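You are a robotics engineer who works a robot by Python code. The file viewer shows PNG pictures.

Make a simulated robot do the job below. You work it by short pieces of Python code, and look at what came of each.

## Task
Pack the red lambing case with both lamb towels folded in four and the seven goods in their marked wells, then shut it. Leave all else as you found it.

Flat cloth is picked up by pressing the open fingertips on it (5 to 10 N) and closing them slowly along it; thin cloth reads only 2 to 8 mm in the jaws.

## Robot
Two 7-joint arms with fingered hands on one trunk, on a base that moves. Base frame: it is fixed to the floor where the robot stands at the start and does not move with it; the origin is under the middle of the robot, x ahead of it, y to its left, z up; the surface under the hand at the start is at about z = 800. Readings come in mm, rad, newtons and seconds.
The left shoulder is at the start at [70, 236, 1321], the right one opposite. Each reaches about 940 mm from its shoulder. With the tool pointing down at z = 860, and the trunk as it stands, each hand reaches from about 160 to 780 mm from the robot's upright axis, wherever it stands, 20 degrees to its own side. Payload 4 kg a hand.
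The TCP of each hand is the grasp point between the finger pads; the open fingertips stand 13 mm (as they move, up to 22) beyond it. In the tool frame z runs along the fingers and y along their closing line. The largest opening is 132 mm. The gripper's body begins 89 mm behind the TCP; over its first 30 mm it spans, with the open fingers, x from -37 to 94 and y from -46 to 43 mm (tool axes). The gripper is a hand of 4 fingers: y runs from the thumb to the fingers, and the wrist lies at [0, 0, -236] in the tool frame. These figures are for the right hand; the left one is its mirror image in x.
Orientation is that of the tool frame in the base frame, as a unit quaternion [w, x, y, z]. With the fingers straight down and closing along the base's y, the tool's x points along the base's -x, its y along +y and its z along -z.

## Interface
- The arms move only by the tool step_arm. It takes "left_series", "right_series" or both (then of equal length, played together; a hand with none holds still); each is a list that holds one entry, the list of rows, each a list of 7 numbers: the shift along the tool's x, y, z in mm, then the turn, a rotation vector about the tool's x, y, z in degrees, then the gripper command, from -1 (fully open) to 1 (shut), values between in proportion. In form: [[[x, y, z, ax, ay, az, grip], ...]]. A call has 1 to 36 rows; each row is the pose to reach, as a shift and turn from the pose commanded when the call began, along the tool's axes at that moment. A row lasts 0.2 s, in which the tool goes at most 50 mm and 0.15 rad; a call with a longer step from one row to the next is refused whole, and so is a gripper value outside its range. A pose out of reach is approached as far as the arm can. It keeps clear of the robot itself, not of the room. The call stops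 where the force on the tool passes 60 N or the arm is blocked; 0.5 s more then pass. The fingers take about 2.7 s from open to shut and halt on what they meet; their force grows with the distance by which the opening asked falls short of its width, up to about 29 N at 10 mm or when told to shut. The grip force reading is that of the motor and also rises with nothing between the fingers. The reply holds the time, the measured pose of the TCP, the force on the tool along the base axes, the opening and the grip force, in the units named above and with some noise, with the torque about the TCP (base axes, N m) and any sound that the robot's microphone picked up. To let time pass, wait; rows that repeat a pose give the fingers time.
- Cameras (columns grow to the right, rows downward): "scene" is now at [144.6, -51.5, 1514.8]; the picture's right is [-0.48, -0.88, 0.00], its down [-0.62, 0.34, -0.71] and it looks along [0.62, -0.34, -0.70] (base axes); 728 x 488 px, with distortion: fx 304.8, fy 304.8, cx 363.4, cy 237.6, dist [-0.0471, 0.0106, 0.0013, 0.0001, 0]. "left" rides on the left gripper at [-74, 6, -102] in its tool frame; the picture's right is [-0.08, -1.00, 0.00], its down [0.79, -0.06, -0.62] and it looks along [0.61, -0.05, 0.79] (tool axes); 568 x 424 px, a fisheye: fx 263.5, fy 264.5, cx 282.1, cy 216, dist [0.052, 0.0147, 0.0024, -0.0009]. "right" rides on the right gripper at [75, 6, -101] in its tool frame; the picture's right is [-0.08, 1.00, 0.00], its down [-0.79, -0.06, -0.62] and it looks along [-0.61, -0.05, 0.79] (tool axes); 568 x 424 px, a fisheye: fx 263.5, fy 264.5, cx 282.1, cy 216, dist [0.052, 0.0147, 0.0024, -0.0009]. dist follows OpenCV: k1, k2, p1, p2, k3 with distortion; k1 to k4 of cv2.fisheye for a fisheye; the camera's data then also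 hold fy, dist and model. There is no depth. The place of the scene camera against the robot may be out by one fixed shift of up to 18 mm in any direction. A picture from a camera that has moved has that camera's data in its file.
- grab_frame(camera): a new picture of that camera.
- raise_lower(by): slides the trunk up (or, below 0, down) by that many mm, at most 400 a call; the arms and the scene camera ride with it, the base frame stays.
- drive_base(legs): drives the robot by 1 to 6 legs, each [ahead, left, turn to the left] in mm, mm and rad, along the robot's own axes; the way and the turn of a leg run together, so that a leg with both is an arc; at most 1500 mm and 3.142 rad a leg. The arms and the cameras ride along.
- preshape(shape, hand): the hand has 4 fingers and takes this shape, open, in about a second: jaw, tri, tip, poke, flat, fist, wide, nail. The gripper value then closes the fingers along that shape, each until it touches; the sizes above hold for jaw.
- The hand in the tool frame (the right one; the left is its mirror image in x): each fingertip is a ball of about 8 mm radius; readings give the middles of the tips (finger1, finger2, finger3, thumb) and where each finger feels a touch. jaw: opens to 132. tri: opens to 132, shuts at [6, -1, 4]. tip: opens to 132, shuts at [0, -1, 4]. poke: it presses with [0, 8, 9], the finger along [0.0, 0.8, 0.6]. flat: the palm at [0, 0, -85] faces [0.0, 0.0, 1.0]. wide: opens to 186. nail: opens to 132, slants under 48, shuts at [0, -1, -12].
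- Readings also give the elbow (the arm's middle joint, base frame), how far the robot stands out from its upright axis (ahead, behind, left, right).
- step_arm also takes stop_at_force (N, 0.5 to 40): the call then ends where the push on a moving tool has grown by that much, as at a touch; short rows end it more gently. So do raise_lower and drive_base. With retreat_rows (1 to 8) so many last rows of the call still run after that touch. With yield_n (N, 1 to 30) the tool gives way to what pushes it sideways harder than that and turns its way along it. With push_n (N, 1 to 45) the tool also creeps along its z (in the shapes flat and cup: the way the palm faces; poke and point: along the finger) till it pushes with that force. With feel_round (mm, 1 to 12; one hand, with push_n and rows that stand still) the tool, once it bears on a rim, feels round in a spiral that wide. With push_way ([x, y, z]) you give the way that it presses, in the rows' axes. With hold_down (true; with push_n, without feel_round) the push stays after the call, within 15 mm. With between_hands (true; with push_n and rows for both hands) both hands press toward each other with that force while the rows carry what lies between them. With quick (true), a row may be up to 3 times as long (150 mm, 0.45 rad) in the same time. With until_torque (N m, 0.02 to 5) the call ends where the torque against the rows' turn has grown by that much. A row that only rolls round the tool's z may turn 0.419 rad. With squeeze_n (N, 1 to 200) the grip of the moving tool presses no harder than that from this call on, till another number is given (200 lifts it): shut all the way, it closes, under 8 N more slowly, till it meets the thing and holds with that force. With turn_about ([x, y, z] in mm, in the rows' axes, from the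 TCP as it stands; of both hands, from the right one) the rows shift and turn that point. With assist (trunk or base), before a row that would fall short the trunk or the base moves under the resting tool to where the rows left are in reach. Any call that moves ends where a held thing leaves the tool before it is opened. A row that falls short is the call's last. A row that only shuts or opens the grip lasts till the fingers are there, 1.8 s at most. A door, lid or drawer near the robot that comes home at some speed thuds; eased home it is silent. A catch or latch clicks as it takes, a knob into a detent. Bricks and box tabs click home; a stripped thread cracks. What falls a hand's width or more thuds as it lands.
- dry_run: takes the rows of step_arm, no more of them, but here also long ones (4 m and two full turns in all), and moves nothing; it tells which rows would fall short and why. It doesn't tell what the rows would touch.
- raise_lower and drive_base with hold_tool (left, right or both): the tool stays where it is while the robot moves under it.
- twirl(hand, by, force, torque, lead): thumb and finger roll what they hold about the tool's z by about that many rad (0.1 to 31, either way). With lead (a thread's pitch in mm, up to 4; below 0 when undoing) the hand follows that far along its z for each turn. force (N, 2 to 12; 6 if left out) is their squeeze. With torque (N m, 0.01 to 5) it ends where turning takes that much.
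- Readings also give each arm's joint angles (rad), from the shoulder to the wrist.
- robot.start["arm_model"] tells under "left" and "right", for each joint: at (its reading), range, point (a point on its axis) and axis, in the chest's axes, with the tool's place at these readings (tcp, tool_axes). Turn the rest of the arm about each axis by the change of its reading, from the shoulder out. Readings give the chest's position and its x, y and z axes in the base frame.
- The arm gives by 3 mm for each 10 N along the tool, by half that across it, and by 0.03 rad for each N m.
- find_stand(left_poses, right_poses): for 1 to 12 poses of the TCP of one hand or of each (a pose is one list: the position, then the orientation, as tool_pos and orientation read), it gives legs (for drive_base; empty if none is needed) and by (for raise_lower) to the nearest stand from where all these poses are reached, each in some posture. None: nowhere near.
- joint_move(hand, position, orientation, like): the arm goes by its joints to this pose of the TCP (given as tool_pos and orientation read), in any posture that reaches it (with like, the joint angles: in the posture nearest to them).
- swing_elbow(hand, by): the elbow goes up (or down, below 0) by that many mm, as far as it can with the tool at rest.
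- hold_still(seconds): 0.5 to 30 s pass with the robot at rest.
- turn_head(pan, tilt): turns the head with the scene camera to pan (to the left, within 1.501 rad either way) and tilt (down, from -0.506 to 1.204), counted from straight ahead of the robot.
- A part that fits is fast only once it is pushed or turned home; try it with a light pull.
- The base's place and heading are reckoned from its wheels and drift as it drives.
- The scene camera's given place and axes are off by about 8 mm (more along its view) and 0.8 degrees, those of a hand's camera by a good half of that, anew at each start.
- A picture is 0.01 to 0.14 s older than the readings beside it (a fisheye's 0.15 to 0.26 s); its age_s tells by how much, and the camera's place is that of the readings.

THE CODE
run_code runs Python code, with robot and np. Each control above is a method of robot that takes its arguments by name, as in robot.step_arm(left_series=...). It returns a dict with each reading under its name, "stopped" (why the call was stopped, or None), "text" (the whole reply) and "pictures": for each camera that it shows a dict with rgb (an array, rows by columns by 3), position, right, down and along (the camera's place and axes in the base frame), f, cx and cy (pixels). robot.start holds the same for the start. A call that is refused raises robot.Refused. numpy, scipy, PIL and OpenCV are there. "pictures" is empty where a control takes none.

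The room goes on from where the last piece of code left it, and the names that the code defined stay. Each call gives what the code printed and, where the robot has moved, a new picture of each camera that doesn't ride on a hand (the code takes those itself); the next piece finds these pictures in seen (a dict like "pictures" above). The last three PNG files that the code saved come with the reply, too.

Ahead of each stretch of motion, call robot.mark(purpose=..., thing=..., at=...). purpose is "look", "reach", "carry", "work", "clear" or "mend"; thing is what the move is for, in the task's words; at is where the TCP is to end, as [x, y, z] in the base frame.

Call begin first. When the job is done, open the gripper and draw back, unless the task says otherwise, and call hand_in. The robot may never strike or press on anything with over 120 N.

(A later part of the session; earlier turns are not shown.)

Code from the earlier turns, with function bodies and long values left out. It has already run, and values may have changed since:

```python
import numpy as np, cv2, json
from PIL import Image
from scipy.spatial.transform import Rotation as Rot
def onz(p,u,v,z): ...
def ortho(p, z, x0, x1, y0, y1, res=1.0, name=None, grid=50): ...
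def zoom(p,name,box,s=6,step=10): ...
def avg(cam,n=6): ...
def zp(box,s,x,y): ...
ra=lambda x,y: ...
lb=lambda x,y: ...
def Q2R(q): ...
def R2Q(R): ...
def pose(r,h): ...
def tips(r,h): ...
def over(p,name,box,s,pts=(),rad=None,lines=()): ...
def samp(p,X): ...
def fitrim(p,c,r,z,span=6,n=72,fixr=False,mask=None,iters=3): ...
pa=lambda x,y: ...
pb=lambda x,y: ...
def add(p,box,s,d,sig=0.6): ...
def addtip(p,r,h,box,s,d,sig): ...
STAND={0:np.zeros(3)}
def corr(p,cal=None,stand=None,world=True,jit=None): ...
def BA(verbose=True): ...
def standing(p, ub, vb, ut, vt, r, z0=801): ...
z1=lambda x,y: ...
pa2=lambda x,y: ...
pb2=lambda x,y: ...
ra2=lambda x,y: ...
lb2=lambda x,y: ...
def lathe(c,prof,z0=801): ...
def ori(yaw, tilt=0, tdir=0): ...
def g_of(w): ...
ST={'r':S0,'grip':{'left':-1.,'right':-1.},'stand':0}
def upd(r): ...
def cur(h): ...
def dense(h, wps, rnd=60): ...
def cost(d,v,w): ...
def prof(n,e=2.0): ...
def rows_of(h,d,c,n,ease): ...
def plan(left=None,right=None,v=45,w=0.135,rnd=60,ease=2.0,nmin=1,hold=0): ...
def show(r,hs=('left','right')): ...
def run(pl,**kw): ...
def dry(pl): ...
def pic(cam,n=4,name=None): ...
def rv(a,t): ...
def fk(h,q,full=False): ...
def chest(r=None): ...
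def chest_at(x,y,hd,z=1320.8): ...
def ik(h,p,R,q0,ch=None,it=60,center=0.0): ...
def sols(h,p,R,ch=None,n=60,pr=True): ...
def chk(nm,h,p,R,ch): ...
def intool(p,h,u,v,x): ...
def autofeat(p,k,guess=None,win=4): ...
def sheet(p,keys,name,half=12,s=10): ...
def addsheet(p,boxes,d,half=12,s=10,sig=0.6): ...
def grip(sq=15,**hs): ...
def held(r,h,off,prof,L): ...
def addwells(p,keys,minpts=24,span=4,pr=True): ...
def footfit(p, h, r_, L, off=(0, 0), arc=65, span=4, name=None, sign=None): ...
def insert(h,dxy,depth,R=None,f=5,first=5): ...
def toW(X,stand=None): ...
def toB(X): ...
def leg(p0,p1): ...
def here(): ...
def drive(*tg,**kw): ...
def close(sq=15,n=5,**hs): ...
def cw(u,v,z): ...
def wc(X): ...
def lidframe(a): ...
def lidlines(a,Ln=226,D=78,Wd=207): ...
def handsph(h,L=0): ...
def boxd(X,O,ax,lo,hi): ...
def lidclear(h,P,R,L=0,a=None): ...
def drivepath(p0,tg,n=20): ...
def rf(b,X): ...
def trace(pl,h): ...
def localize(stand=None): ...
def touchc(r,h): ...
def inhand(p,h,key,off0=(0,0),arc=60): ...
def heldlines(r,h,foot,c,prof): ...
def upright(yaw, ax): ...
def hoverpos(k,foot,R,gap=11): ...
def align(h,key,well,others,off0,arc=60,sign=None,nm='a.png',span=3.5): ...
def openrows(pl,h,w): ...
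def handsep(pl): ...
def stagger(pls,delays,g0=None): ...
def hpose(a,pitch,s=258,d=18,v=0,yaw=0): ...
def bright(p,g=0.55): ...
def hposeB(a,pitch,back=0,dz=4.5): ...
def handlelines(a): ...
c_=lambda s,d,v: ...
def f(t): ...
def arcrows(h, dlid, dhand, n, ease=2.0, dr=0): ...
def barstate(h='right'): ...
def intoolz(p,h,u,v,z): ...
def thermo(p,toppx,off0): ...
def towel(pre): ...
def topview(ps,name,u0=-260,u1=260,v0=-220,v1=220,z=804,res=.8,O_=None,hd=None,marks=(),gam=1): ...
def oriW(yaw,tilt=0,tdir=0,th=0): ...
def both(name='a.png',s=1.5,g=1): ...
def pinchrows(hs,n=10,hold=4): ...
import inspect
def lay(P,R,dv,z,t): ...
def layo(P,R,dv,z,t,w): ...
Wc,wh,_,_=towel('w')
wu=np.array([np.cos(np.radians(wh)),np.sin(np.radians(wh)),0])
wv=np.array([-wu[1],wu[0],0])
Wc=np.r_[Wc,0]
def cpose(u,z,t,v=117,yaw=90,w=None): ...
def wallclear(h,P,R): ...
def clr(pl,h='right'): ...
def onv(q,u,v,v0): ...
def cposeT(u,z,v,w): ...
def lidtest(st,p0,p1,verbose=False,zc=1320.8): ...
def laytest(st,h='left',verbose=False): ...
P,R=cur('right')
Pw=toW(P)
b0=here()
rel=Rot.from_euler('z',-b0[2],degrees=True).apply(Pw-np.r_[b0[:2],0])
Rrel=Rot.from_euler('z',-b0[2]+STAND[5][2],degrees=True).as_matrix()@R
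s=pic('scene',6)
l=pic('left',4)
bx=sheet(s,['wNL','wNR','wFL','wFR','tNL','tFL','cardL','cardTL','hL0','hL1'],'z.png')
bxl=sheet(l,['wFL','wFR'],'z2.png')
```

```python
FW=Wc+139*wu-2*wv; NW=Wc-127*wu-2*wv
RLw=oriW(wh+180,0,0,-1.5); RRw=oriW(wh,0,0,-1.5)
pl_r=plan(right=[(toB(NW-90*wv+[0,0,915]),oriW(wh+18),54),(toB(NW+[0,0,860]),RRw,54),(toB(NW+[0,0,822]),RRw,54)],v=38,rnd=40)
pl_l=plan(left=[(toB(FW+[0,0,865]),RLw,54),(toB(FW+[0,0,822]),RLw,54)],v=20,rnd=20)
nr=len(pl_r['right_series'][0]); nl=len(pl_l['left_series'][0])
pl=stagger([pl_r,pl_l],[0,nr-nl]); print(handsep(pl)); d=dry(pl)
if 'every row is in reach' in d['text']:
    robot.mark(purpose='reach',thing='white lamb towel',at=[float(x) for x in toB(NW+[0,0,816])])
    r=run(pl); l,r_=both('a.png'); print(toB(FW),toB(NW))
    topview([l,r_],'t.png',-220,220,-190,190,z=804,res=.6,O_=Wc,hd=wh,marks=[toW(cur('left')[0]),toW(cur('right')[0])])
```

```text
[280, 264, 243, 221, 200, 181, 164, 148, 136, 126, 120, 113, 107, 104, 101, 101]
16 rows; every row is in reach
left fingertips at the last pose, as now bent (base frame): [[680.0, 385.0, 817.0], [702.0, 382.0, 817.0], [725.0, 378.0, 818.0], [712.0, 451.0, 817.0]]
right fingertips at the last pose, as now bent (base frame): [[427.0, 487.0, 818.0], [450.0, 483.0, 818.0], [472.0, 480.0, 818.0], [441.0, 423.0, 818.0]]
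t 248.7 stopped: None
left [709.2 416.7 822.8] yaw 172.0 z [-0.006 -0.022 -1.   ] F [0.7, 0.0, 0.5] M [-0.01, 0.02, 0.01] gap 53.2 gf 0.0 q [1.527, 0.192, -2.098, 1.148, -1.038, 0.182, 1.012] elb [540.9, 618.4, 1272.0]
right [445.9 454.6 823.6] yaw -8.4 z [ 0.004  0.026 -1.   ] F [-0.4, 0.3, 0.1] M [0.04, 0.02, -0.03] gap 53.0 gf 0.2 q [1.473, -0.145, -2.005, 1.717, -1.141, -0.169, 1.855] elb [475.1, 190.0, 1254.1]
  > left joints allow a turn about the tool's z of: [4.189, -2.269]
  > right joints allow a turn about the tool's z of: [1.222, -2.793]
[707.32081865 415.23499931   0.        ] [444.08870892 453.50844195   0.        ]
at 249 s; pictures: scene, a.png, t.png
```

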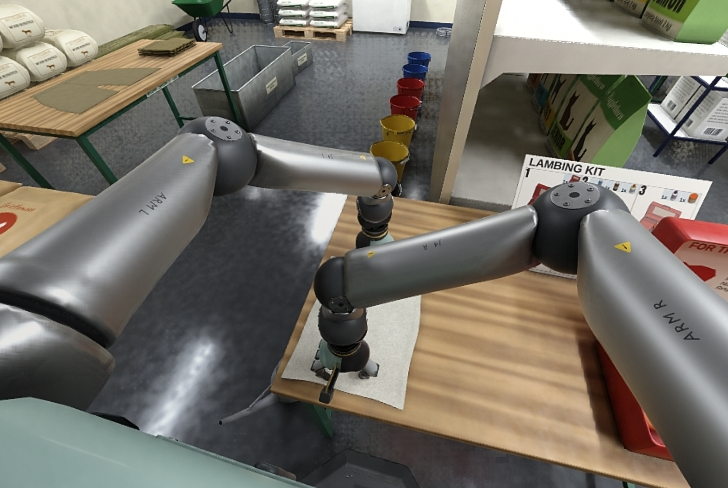

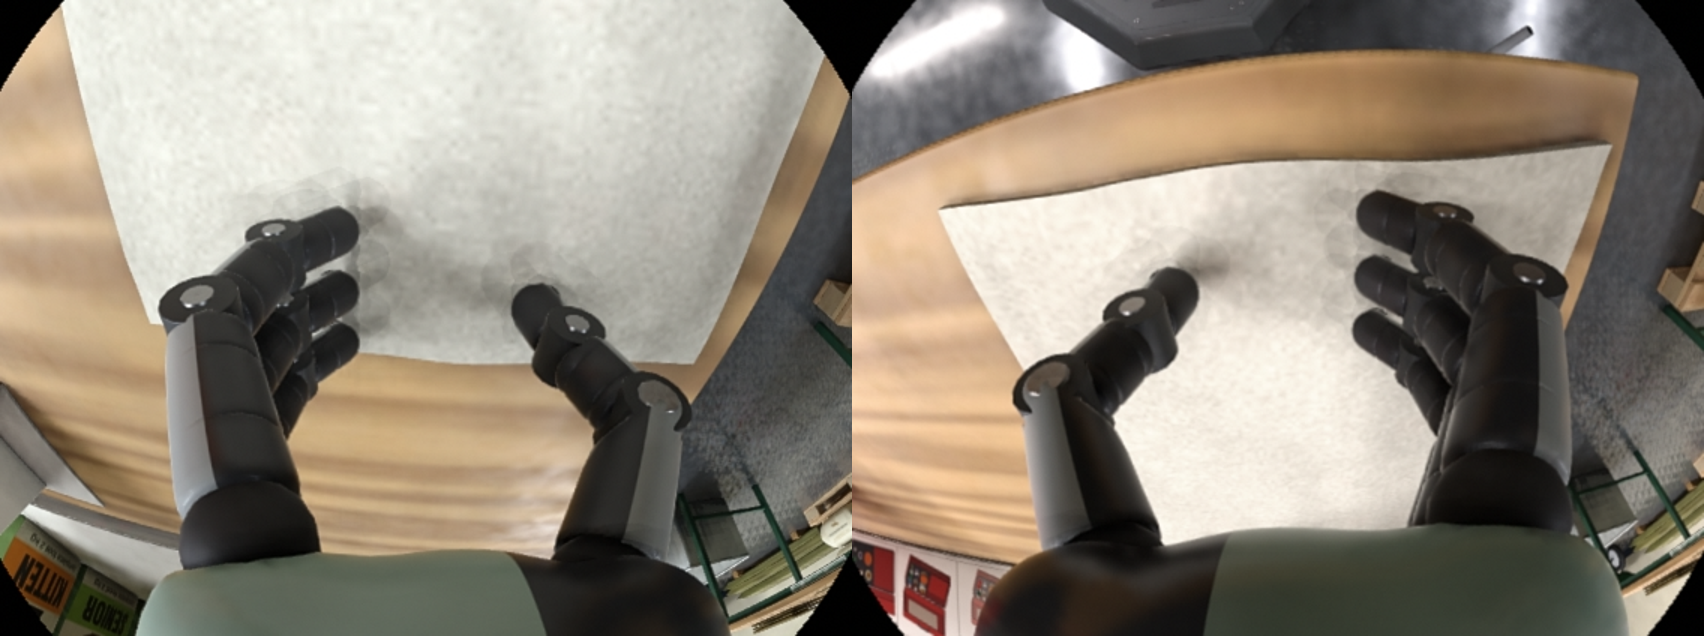

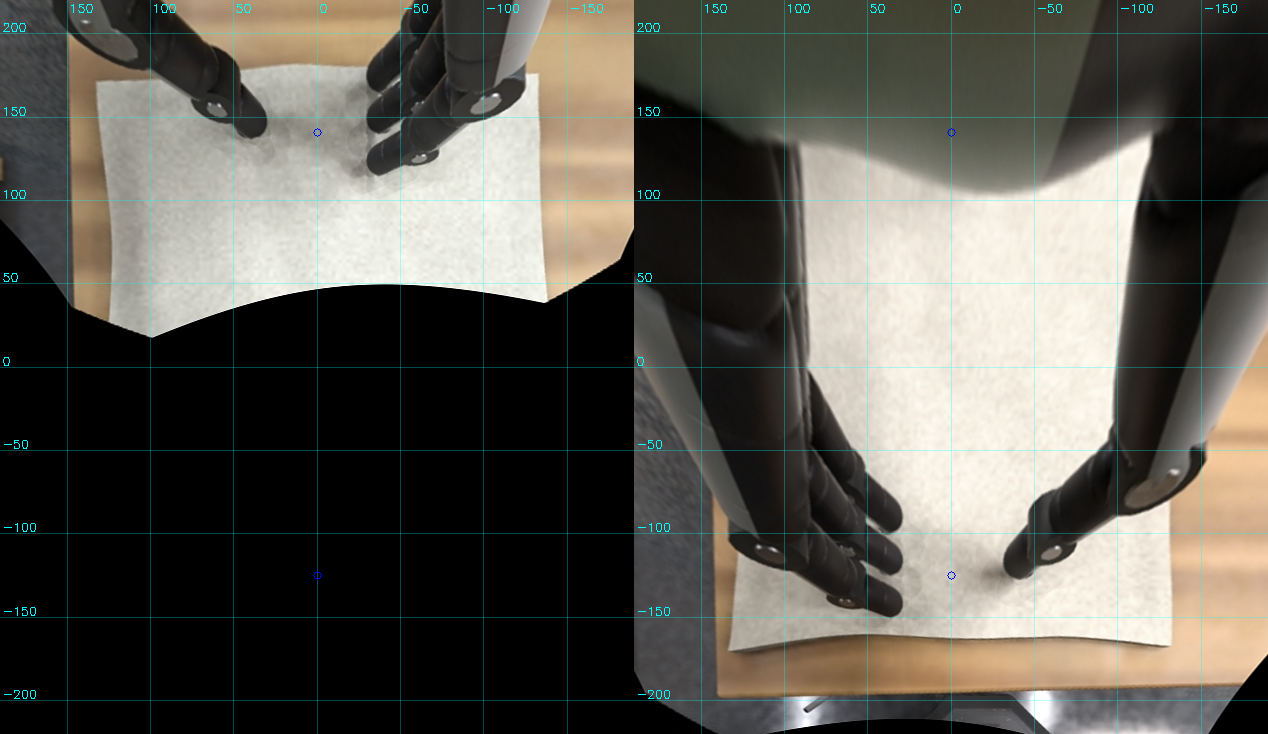

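```python
robot.mark(purpose='work',thing='white lamb towel',at=[float(x) for x in toB(NW+[0,0,816])])
r=run({h+'_series':[[[0,0,0,0,0,0,ST['grip'][h]]]*6] for h in('left','right')},push_n=7)
r=run(pinchrows(['left','right']),push_n=7,squeeze_n=20); print(r['left_fingertips'],r['right_fingertips'])
l,r_=both('a.png')
```

```text
t 250.4 stopped: None
left [706.9 414.9 816.3] yaw 172.0 z [-0.001 -0.018 -1.   ] F [0.4, 1.1, 6.6] M [0.11, -0.03, 0.02] gap 53.7 gf 0.1 q [1.515, 0.182, -2.101, 1.127, -1.033, 0.178, 1.007] elb [539.2, 611.4, 1264.2]
right [445.3 454.7 817.4] yaw -8.4 z [ 0.006  0.024 -1.   ] F [-0.3, -0.2, 7.8] M [-0.24, 0.01, 0.02] gap 53.4 gf 0.2 q [1.457, -0.152, -2.016, 1.695, -1.134, -0.175, 1.841] elb [472.7, 192.4, 1248.9]
  > left_mean force: [0.47, 0.72, 4.29]
  > right_mean force: [0.1, 0.09, 3.6]
  > left joints allow a turn about the tool's z of: [4.189, -2.269]
  > right joints allow a turn about the tool's z of: [1.222, -2.618]
t 256.9 stopped: None
left [708.  414.8 815.2] yaw 171.9 z [-0.004 -0.03  -1.   ] F [-0.7, 1.1, 7.5] M [-0.08, 0.0, 0.03] gap 7.2 gf 20.3 q [1.51, 0.188, -2.098, 1.127, -1.025, 0.178, 0.998] elb [540.5, 616.8, 1261.4]
right [444.2 454.2 814.9] yaw -8.4 z [ 0.006  0.03  -1.   ] F [1.2, -1.1, 4.7] M [0.08, -0.04, 0.01] gap 7.9 gf 20.0 q [1.454, -0.145, -2.016, 1.696, -1.129, -0.182, 1.836] elb [475.3, 189.9, 1243.1]
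  > left_mean force: [-0.52, -0.22, 6.79]
  > right_mean force: [0.64, -0.05, 6.58]
  > left joints allow a turn about the tool's z of: [4.189, -2.269]
  > right joints allow a turn about the tool's z of: [1.222, -2.618]
[[-23.6, 6.2, 3.0], [0.2, 12.7, 4.0], [22.8, 2.2, 2.3], [-1.0, -6.5, -0.2]] [[22.2, 3.4, 1.1], [0.5, 13.2, 5.1], [-24.0, 5.9, 2.8], [0.1, -6.0, 1.1]]
at 257 s; pictures: scene, a.png
```

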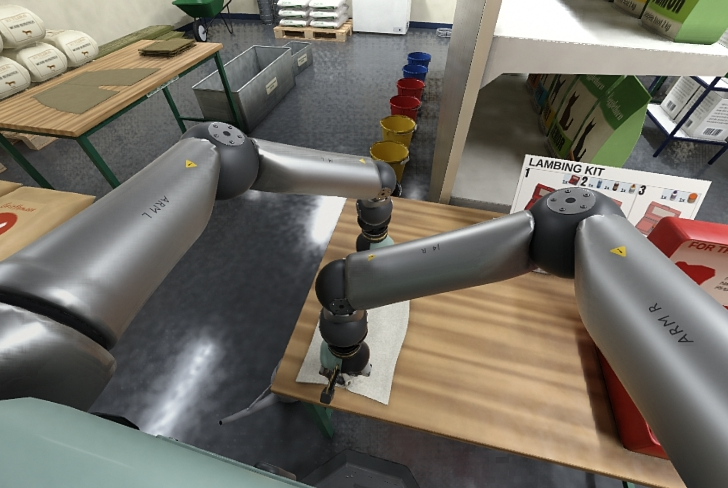

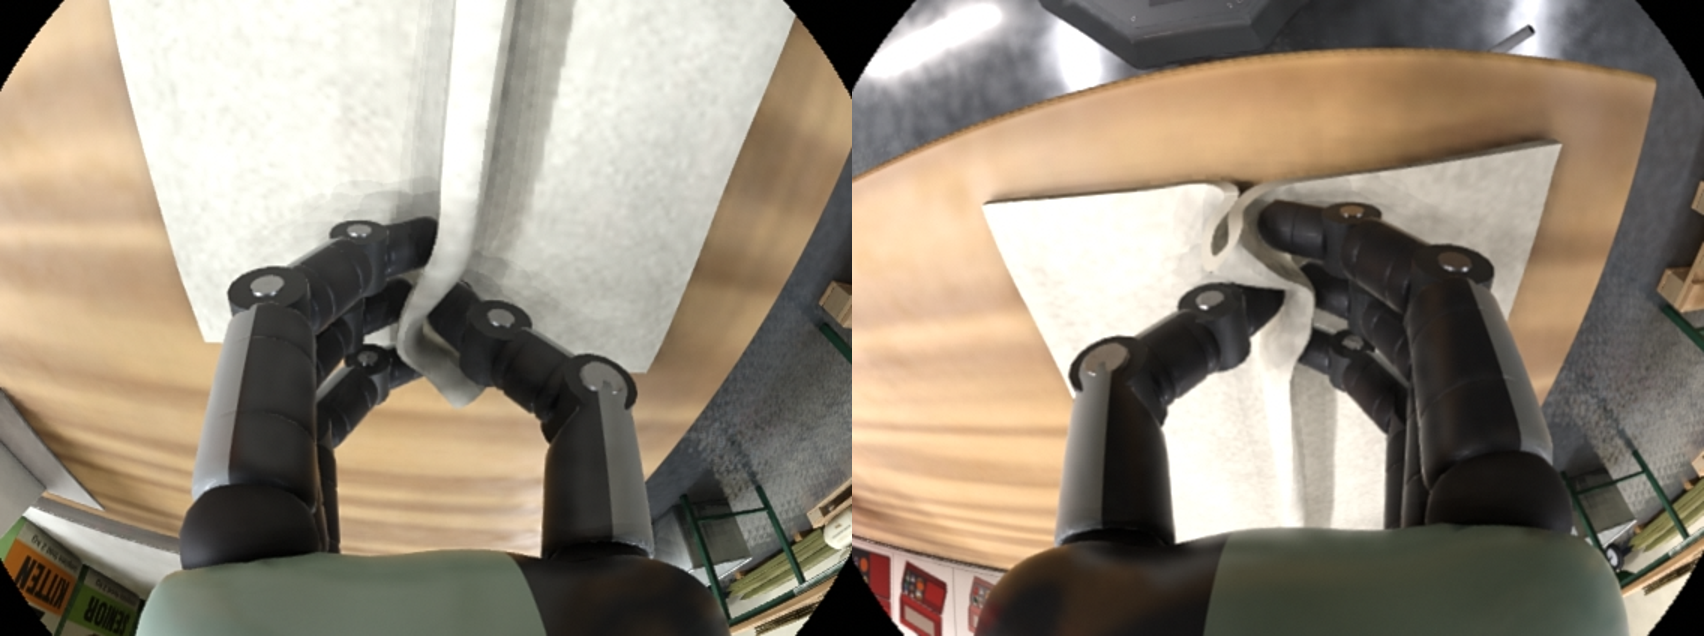

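```python
wvB=toB(wv)-toB([0,0,0]); wuB=toB(wu)-toB([0,0,0])
PL1=toB(FW); PR1=toB(NW); RL1=oriW(wh+180); RR1=oriW(wh)
def lay2(P,R,dv,z,t,w=None): return (np.r_[(P+wvB*dv)[:2],z],Rot.from_rotvec(wuB*np.radians(t)).as_matrix()@R,w)
def plan2(path,**k): return plan(left=[lay2(PL1,RL1,*w) for w in path],right=[lay2(PR1,RR1,*w) for w in path],**k)
pl=plan2([(0,850,0),(8,905,0),(36,948,0)],v=18,rnd=25); d=dry(pl)
if 'every row is in reach' in d['text']:
    robot.mark(purpose='work',thing='white lamb towel',at=[float(x) for x in lay2(PR1,RR1,36,948,0)[0]])
    r=run(pl); l,r_=both('a.png')
    pl=plan2([(24,920,2),(-10,897,4),(-46,862,6),(-66,840,7),(-78,828,8)],v=16,rnd=15); d=dry(pl)
```

```text
10 rows; every row is in reach
left fingertips at the last pose, as now bent (base frame): [[688.0, 448.0, 942.0], [710.0, 437.0, 941.0], [734.0, 444.0, 943.0], [713.0, 457.0, 945.0]]
right fingertips at the last pose, as now bent (base frame): [[428.0, 497.0, 945.0], [452.0, 502.0, 941.0], [474.0, 492.0, 943.0], [449.0, 483.0, 945.0]]
t 259.3 stopped: None
left [710.  451.4 945. ] yaw 171.9 z [-0.002  0.    -1.   ] F [-1.7, -0.3, -0.6] M [0.03, -0.01, -0.01] gap 2.5 gf 19.6 q [1.756, 0.332, -2.03, 1.374, -1.211, 0.246, 1.042] elb [540.2, 665.2, 1346.5]
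right [452.  489.9 946.4] yaw -8.3 z [-0.002  0.    -1.   ] F [1.5, 1.0, -0.9] M [0.05, 0.01, 0.02] gap 3.8 gf 19.8 q [1.772, -0.234, -1.857, 1.765, -1.21, 0.127, 2.002] elb [470.6, 223.8, 1358.0]
  > left joints allow a turn about the tool's z of: [4.189, -2.094]
  > right joints allow a turn about the tool's z of: [1.047, -2.443]
13 rows; every row is in reach
left fingertips at the last pose, as now bent (base frame): [[675.0, 338.0, 824.0], [696.0, 325.0, 820.0], [721.0, 334.0, 827.0], [699.0, 343.0, 827.0]]
right fingertips at the last pose, as now bent (base frame): [[409.0, 381.0, 827.0], [433.0, 390.0, 824.0], [455.0, 377.0, 825.0], [430.0, 370.0, 826.0]]
at 261 s; pictures: scene, a.png
```

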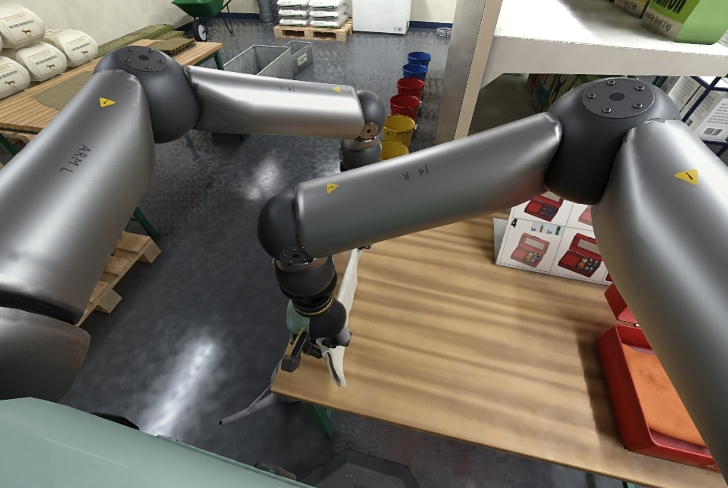

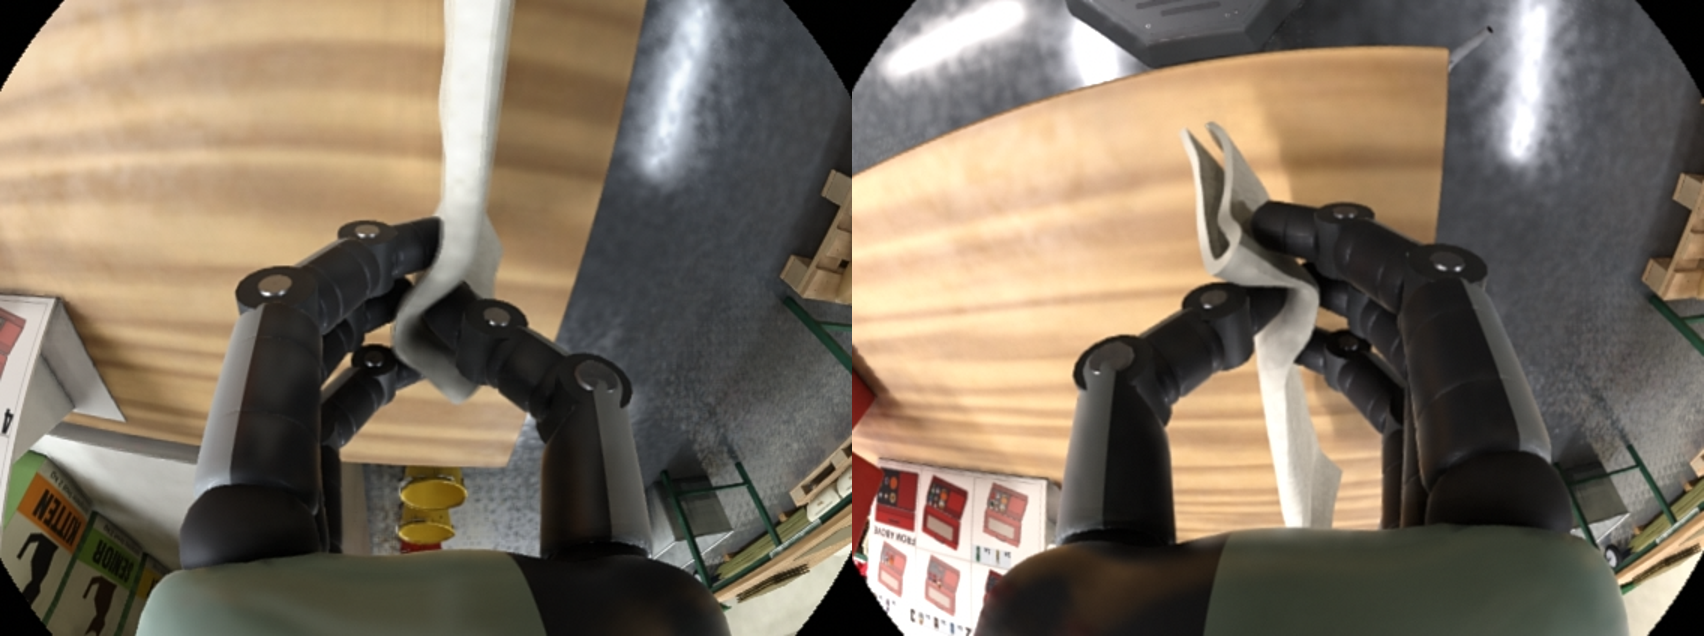

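```python
pl=plan2([(22,921,2),(-17,901,4),(-53,864,6),(-73,840,7),(-85,828,8)],v=16,rnd=15); d=dry(pl)
if 'every row is in reach' in d['text']:
    robot.mark(purpose='work',thing='white lamb towel',at=[float(x) for x in lay2(PR1,RR1,-85,828,8)[0]])
    r=run(pl); l,r_=both('a.png')
    pl=plan2([(-88,828,8,20),(-101,829,7,40),(-113,838,5,50),(-105,900,2,54)],v=20,rnd=8); d=dry(pl)
```

```text
13 rows; every row is in reach
left fingertips at the last pose, as now bent (base frame): [[674.0, 331.0, 824.0], [695.0, 318.0, 819.0], [720.0, 327.0, 827.0], [698.0, 336.0, 827.0]]
right fingertips at the last pose, as now bent (base frame): [[408.0, 374.0, 827.0], [432.0, 383.0, 824.0], [454.0, 370.0, 825.0], [429.0, 363.0, 826.0]]
t 263.7 stopped: None
left [695.6 328.5 826.4] yaw 171.6 z [ 0.02   0.137 -0.99 ] F [-3.4, -0.6, 0.5] M [-0.03, -0.01, 0.01] gap 1.6 gf 20.7 q [1.47, -0.206, -2.171, 0.75, -1.203, 0.265, 1.026] elb [510.1, 484.9, 1251.5]
right [432.5 368.1 827.3] yaw -8.5 z [ 0.02   0.133 -0.991] F [4.8, -0.6, 0.1] M [0.02, -0.03, 0.02] gap 4.0 gf 20.1 q [1.552, 0.148, -2.128, 2.018, -0.932, -0.284, 1.789] elb [470.5, 87.4, 1278.2]
  > left joints allow a turn about the tool's z of: [4.363, -2.443]
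  > right joints allow a turn about the tool's z of: [1.396, -4.887]
11 rows; every row is in reach
left fingertips at the last pose, as now bent (base frame): [[670.0, 313.0, 898.0], [691.0, 300.0, 894.0], [716.0, 310.0, 900.0], [694.0, 318.0, 900.0]]
right fingertips at the last pose, as now bent (base frame): [[404.0, 355.0, 899.0], [429.0, 364.0, 895.0], [450.0, 352.0, 898.0], [426.0, 345.0, 899.0]]
at 264 s; pictures: scene, a.png
```

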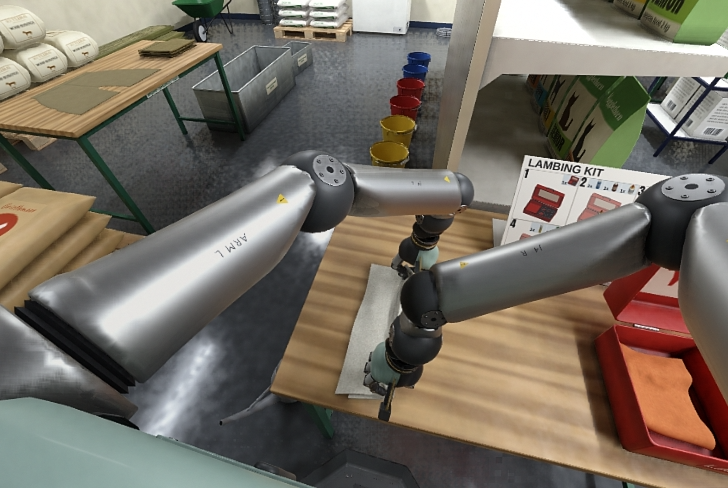

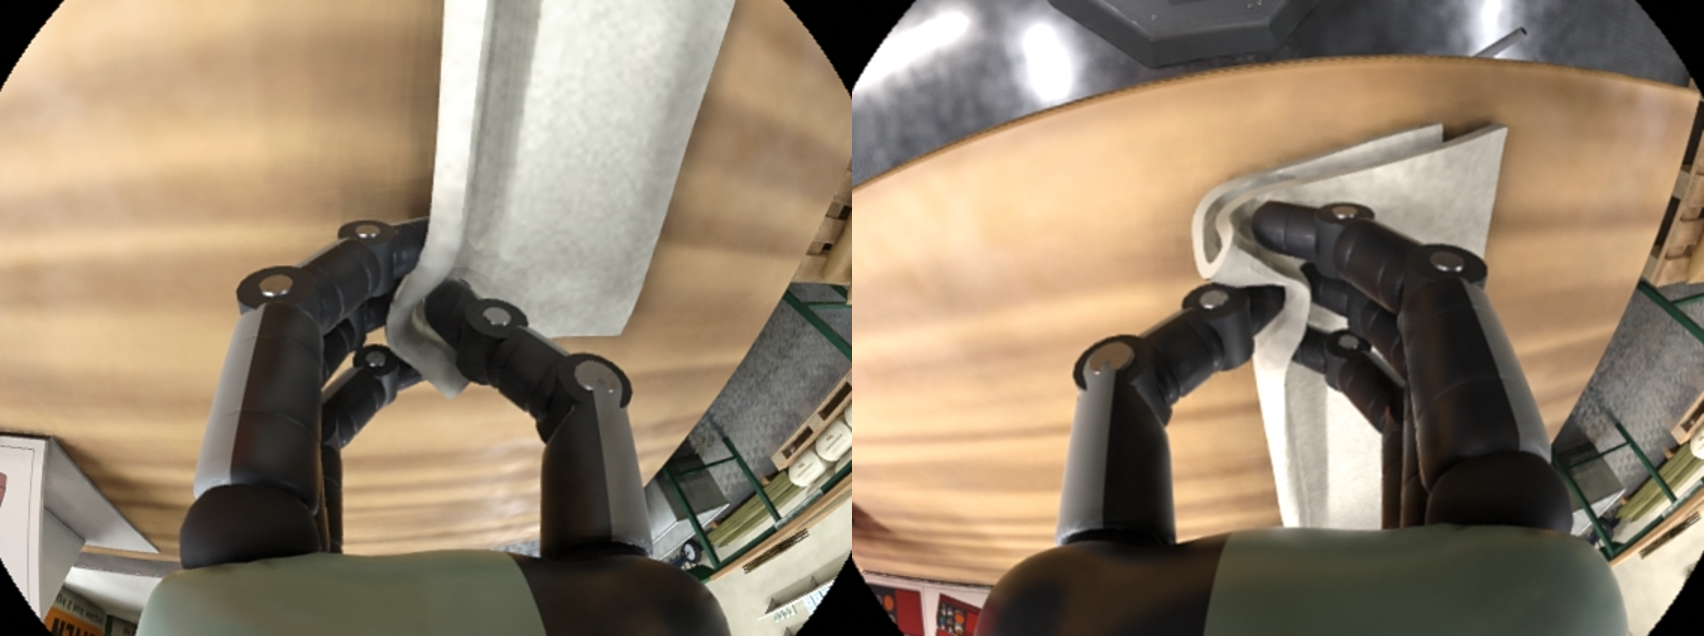

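```python
s=pic('scene',4); r_=pic('right',4); l=pic('left',4)
topview([s,l,r_],'t.png',-210,210,-150,100,z=806,res=.55,O_=Wc,hd=wh,marks=[toW(cur('left')[0]),toW(cur('right')[0])])
zoom(r_,'z.png',(210,70,450,210),6)
```

```text
at 264 s; pictures: t.png, z.png
```

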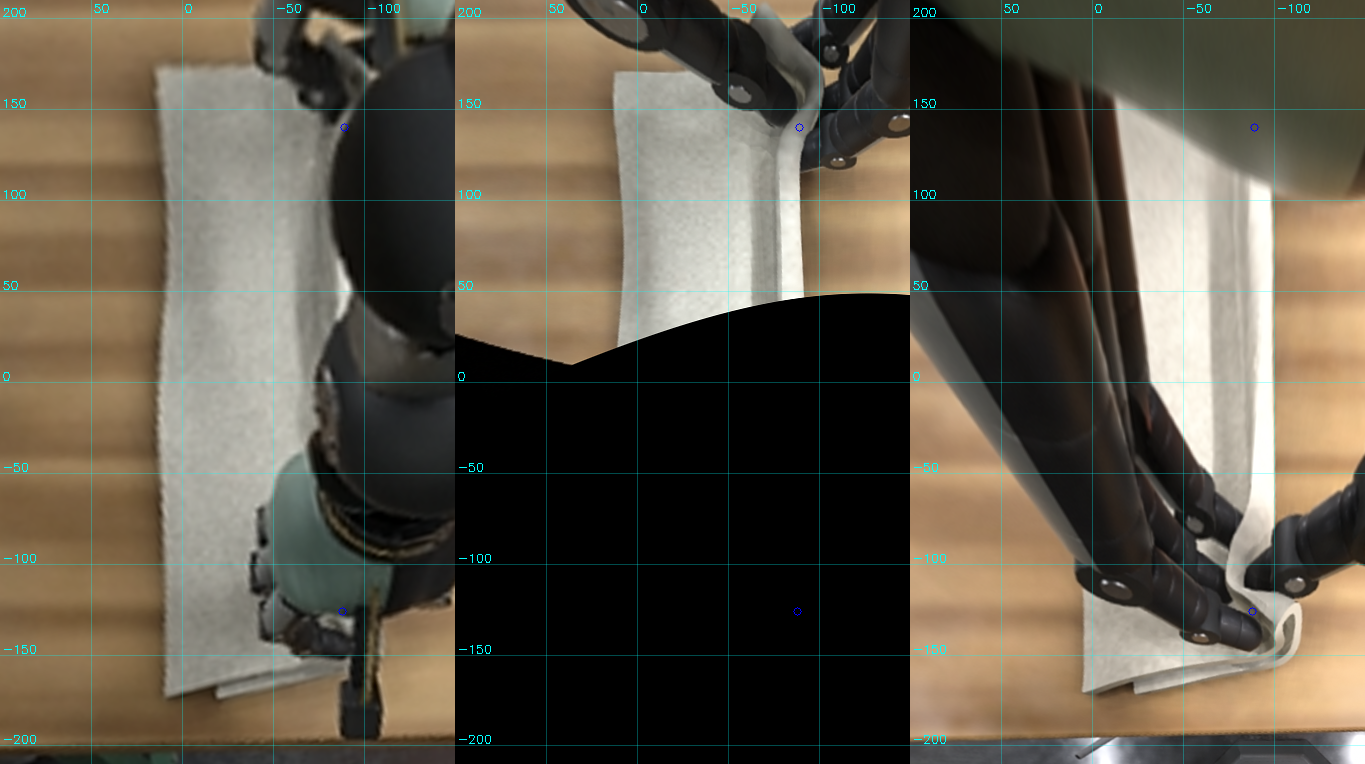

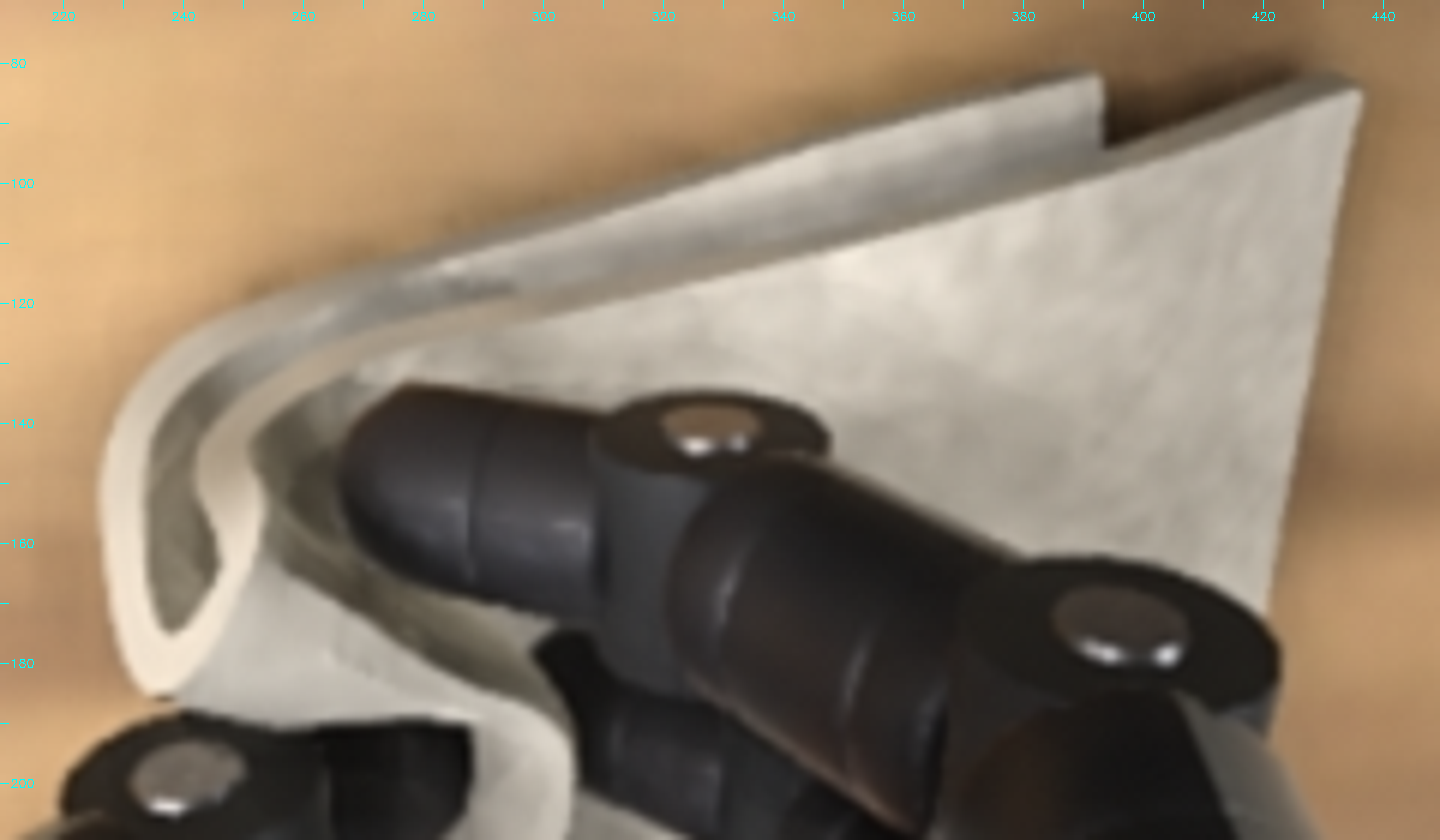

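```python
def campose(p,h,Pn,Rn):
    q=corr(p,world=False); P,R=pose(p['r'],h); T=Rn@R.T; q=dict(q); q['position']=Pn+T@(np.array(q['position'])-P)
    for k in('right','down','along'): q[k]=T@np.array(q[k])
    return q
def Rfrom(yaw,z):
    R=ori(yaw); a=np.cross(R[:,2],np.array(z)/np.linalg.norm(z)); return Rot.from_rotvec(a).as_matrix()@R
Pn=np.array([444.2,454.2,814.9]); q=campose(r_,'right',Pn,Rfrom(-8.4,[.006,.03,-1]))
for nm,u,v in(('left',472,96.7),('right',88,136),('gap',(1243-852)/1.5,184/1.5)): X=onz(q,u,v,804)-Pn; print('near',nm,(X@wuB).round(1),(X@wvB).round(1))
Pn=np.array([708,414.8,815.2]); q=campose(l,'left',Pn,Rfrom(171.9,[-.004,-.03,-1]))
for nm,u,v in(('left',430,248.7),('right',136,227.3)): X=onz(q,u,v,804)-Pn; print('far',nm,(X@wuB).round(1),(X@wvB).round(1))
```

```text
near left -43.4 101.0
near right -40.5 -99.7
near gap -32.0 -7.7
far left 31.2 101.5
far right 35.7 -96.6
at 264 s; pictures: none, as the robot has not moved
```

```python
pl=plan2([(-88,828,8,20),(-101,829,7,40),(-113,838,5,50),(-105,900,2,54)],v=20,rnd=8)
robot.mark(purpose='clear',thing='white lamb towel',at=[float(x) for x in lay2(PR1,RR1,-105,900,2)[0]])
r=run(pl); l,r_=both('a.png')
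s=pic('scene',4); r_=pic('right',4); l=pic('left',4)
topview([s,l,r_],'t.png',-210,210,-170,80,z=806,res=.55,O_=Wc,hd=wh)
```

```text
t 267.1 stopped: None
left [693.8 314.6 900.4] yaw 171.5 z [ 0.009  0.043 -0.999] F [0.5, -0.1, -0.4] M [0.02, -0.01, 0.01] gap 52.6 gf 0.0 q [1.6, -0.075, -2.009, 0.981, -1.251, 0.239, 1.079] elb [528.8, 524.0, 1303.6]
right [427.  350.  900.1] yaw -7.9 z [ 0.011  0.037 -0.999] F [-0.2, 0.1, -0.5] M [0.05, 0.0, 0.02] gap 51.3 gf 0.0 q [1.723, 0.133, -2.04, 2.142, -1.077, -0.127, 1.95] elb [469.6, 97.1, 1343.4]
  > left joints allow a turn about the tool's z of: [4.538, -2.094]
  > right joints allow a turn about the tool's z of: [1.047, -5.061]
at 267 s; pictures: scene, a.png, t.png
```

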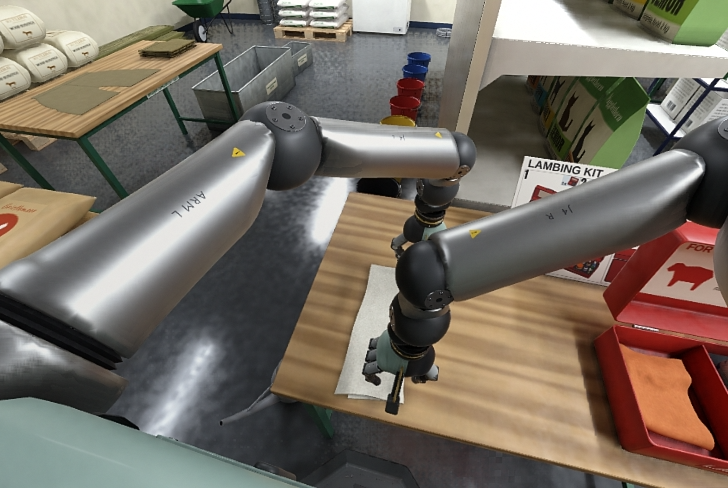

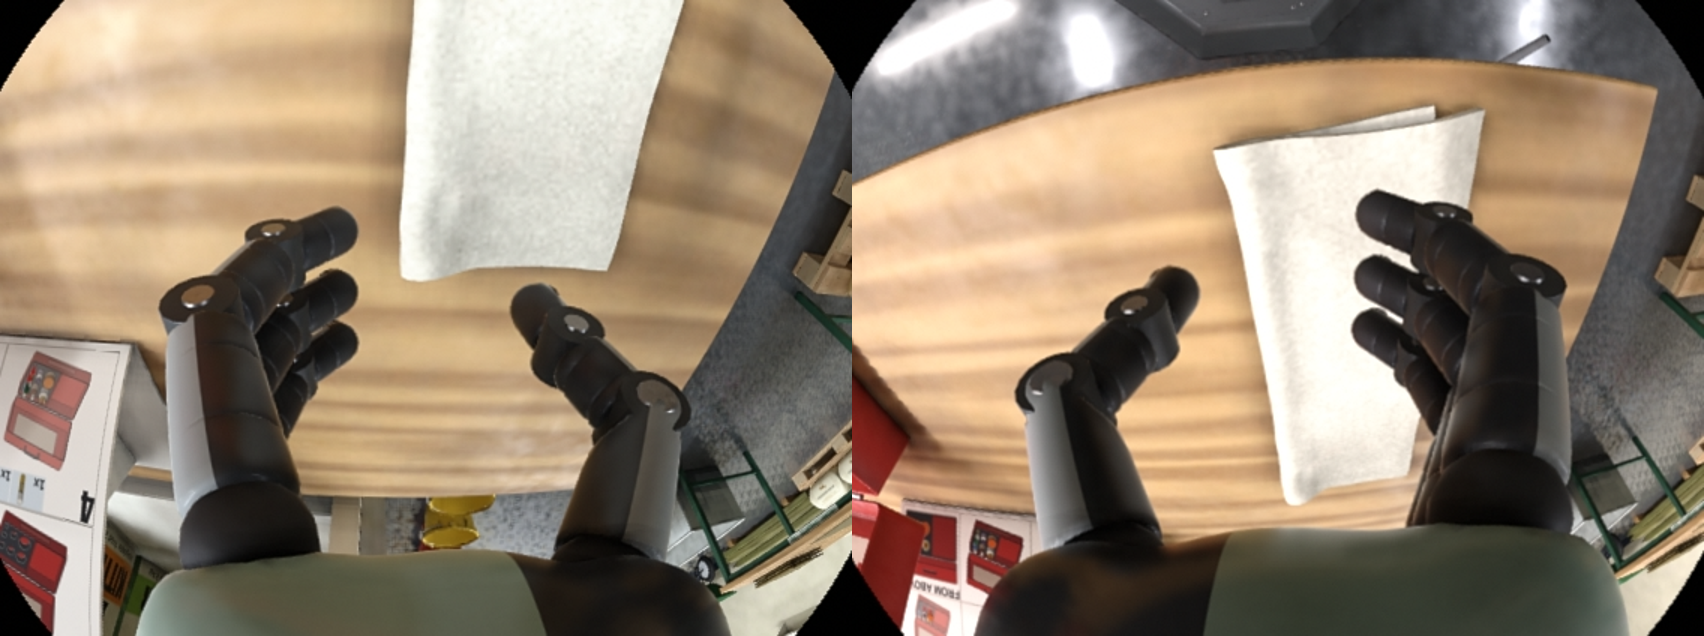

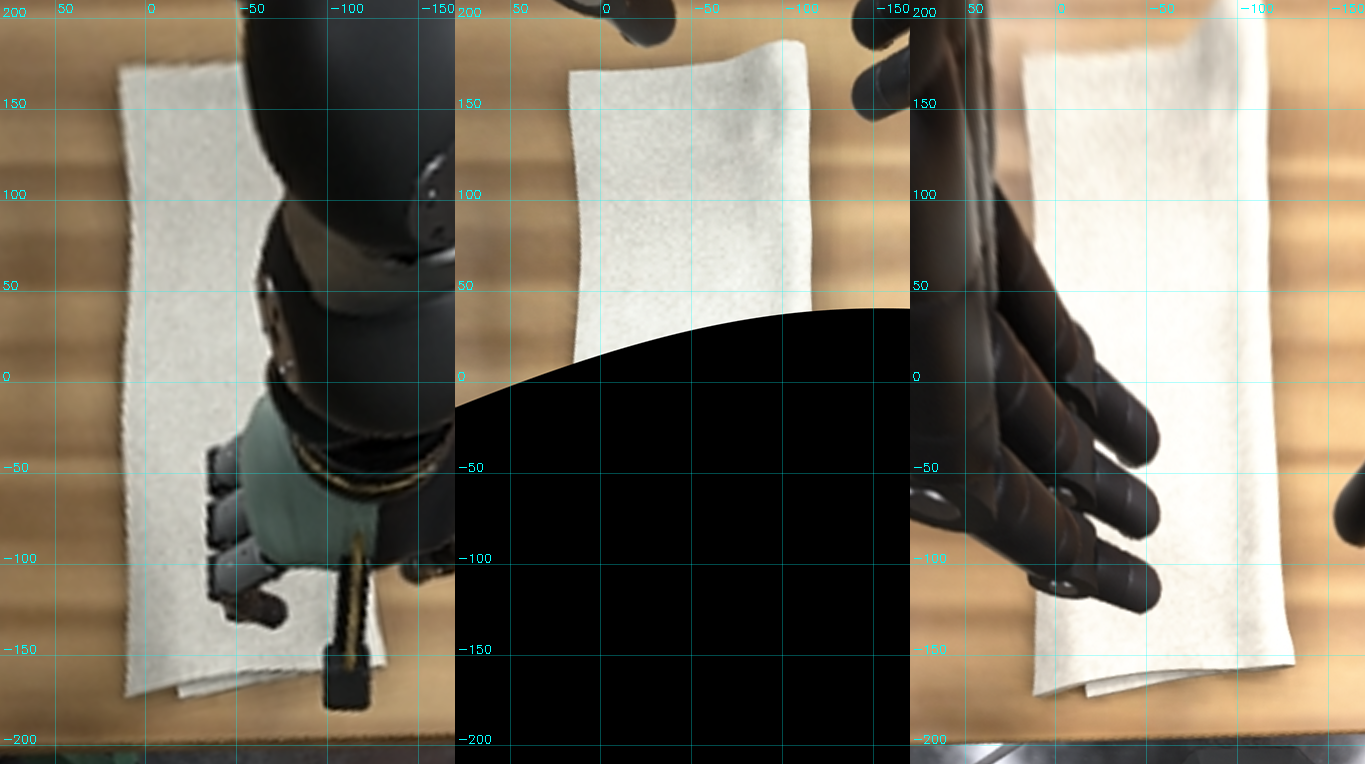

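```python
C3=Wc+11*wu-54*wv; R3=oriW(wh+90,0,0,-1.5)
b0=here(); Rpark=oriW(b0[2]+90,20,b0[2]); Ppark=toB(rf(b0,[430,-290,1085]))
pl_r=plan(right=[(toB(rf(b0,[345,-120,975])),oriW(b0[2]+35,6,b0[2]),44),(Ppark,Rpark,32)],v=44,rnd=80)
pl_l=plan(left=[(toB(C3+30*wu-12*wv+[0,0,885]),oriW(wh+105),60),(toB(C3+[0,0,852]),R3,60),(toB(C3+[0,0,828]),R3,60)],v=30,rnd=25)
pl=stagger([pl_r,pl_l],[0,2]); print(handsep(pl)); d=dry(pl)
FIN=(-125,-190,-6)
def ride(h,P,R,tg):
    b0=here(); Pw=toW(P); rel=Rot.from_euler('z',-b0[2],degrees=True).apply(Pw-np.r_[b0[:2],0]); Rrel=Rot.from_euler('z',-b0[2]+STAND[ST['stand']][2],degrees=True).as_matrix()@R
    return [(rf(b,rel),Rot.from_euler('z',b[2],degrees=True).as_matrix()@Rrel) for b in drivepath(b0,tg,14)]
print([round(lidclear('right',a,b)) for a,b in ride('right',Ppark,Rpark,[FIN])])
if 'every row is in reach' in d['text']:
    robot.mark(purpose='reach',thing='white lamb towel',at=[float(x) for x in toB(C3+[0,0,819])])
    r=run(pl); l=pic('left',3); Image.fromarray(l['rgb']).resize((1136,848),Image.BICUBIC).save('a.png'); s=pic('scene',3)
    topview([s,l],'t.png',-210,210,-170,80,z=808,res=.55,O_=Wc,hd=wh,marks=[toW(cur('left')[0])])
```

```text
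[105, 109, 117, 128, 144, 142, 143, 148, 157, 170, 188, 210, 229, 240, 246, 254, 255]
17 rows; right hand would fall short: row 10 (row 10: joint 4, 5 at its end (1 is at the shoulder); short by 30.0 mm and 0.14 rad; another posture of the arm reaches the last pose; with assist the robot looks for a place from which the rows are in reach)
left fingertips at the last pose, as now bent (base frame): [[541.0, 408.0, 823.0], [538.0, 385.0, 823.0], [535.0, 362.0, 824.0], [608.0, 375.0, 823.0]]
right fingertips at the last pose, as now bent (base frame): [[448.0, 37.0, 1069.0], [451.0, 59.0, 1069.0], [455.0, 82.0, 1068.0], [516.0, 50.0, 1094.0]]
[190, 165, 150, 149, 159, 171, 182, 194, 205, 217, 228, 239, 250, 263]
at 267 s; pictures: scene
```

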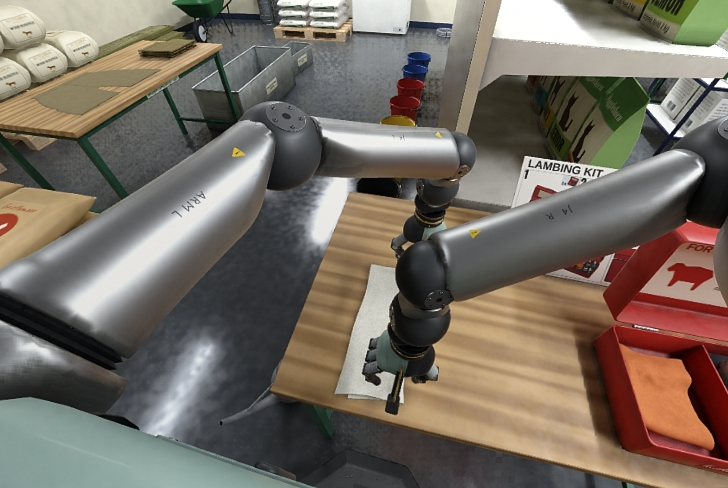

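```python
Rpark=oriW(b0[2]+90,12,b0[2]); Ppark=toB(rf(b0,[505,-270,1085]))
pl_r=plan(right=[(toB(rf(b0,[385,-140,975])),oriW(b0[2]+35,0,b0[2]),44),(Ppark,Rpark,32)],v=44,rnd=80)
pl=stagger([pl_r,pl_l],[0,2]); print(handsep(pl)); d=dry(pl)
lc=[round(lidclear('right',a,b)) for a,b in ride('right',Ppark,Rpark,[FIN])]; print(lc)
if 'every row is in reach' in d['text'] and min(lc)>50 and min(handsep(pl))>60:
    robot.mark(purpose='reach',thing='white lamb towel',at=[float(x) for x in toB(C3+[0,0,819])])
    r=run(pl); l=pic('left',3); Image.fromarray(l['rgb']).resize((1136,848),Image.BICUBIC).save('a.png'); s=pic('scene',3)
    topview([s,l],'t.png',-210,210,-170,80,z=808,res=.55,O_=Wc,hd=wh,marks=[toW(cur('left')[0])])
```

```text
[102, 99, 99, 107, 110, 104, 104, 108, 117, 130, 148, 170, 189, 204, 214, 224, 225]
17 rows; every row is in reach
left fingertips at the last pose, as now bent (base frame): [[541.0, 408.0, 823.0], [538.0, 385.0, 823.0], [535.0, 362.0, 824.0], [608.0, 375.0, 823.0]]
right fingertips at the last pose, as now bent (base frame): [[523.0, 46.0, 1073.0], [526.0, 69.0, 1073.0], [530.0, 92.0, 1072.0], [594.0, 60.0, 1089.0]]
[150, 131, 97, 77, 80, 91, 102, 113, 125, 136, 147, 158, 170, 181]
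t 271.6 stopped: None
left [573.7 380.9 828.9] yaw 81.9 z [-0.028 -0.001 -1.   ] F [0.5, 0.2, 0.4] M [0.01, -0.03, -0.01] gap 59.2 gf 0.0 q [1.674, 0.15, -2.244, 1.653, -0.904, 0.073, -0.089] elb [543.3, 603.3, 1316.8]
right [ 558.5   65.  1084.3] yaw 82.2 z [ 0.202 -0.032 -0.979] F [0.1, -0.1, -0.7] M [0.0, -0.04, 0.02] gap 33.0 gf 0.1 q [2.349, 0.848, -2.267, 2.119, -1.176, 0.183, -0.393] elb [288.2, -111.3, 1458.4]
  > left joints allow a turn about the tool's z of: [2.967, -3.316]
  > right joints allow a turn about the tool's z of: [3.316, -2.618]
at 272 s; pictures: scene, a.png, t.png
```

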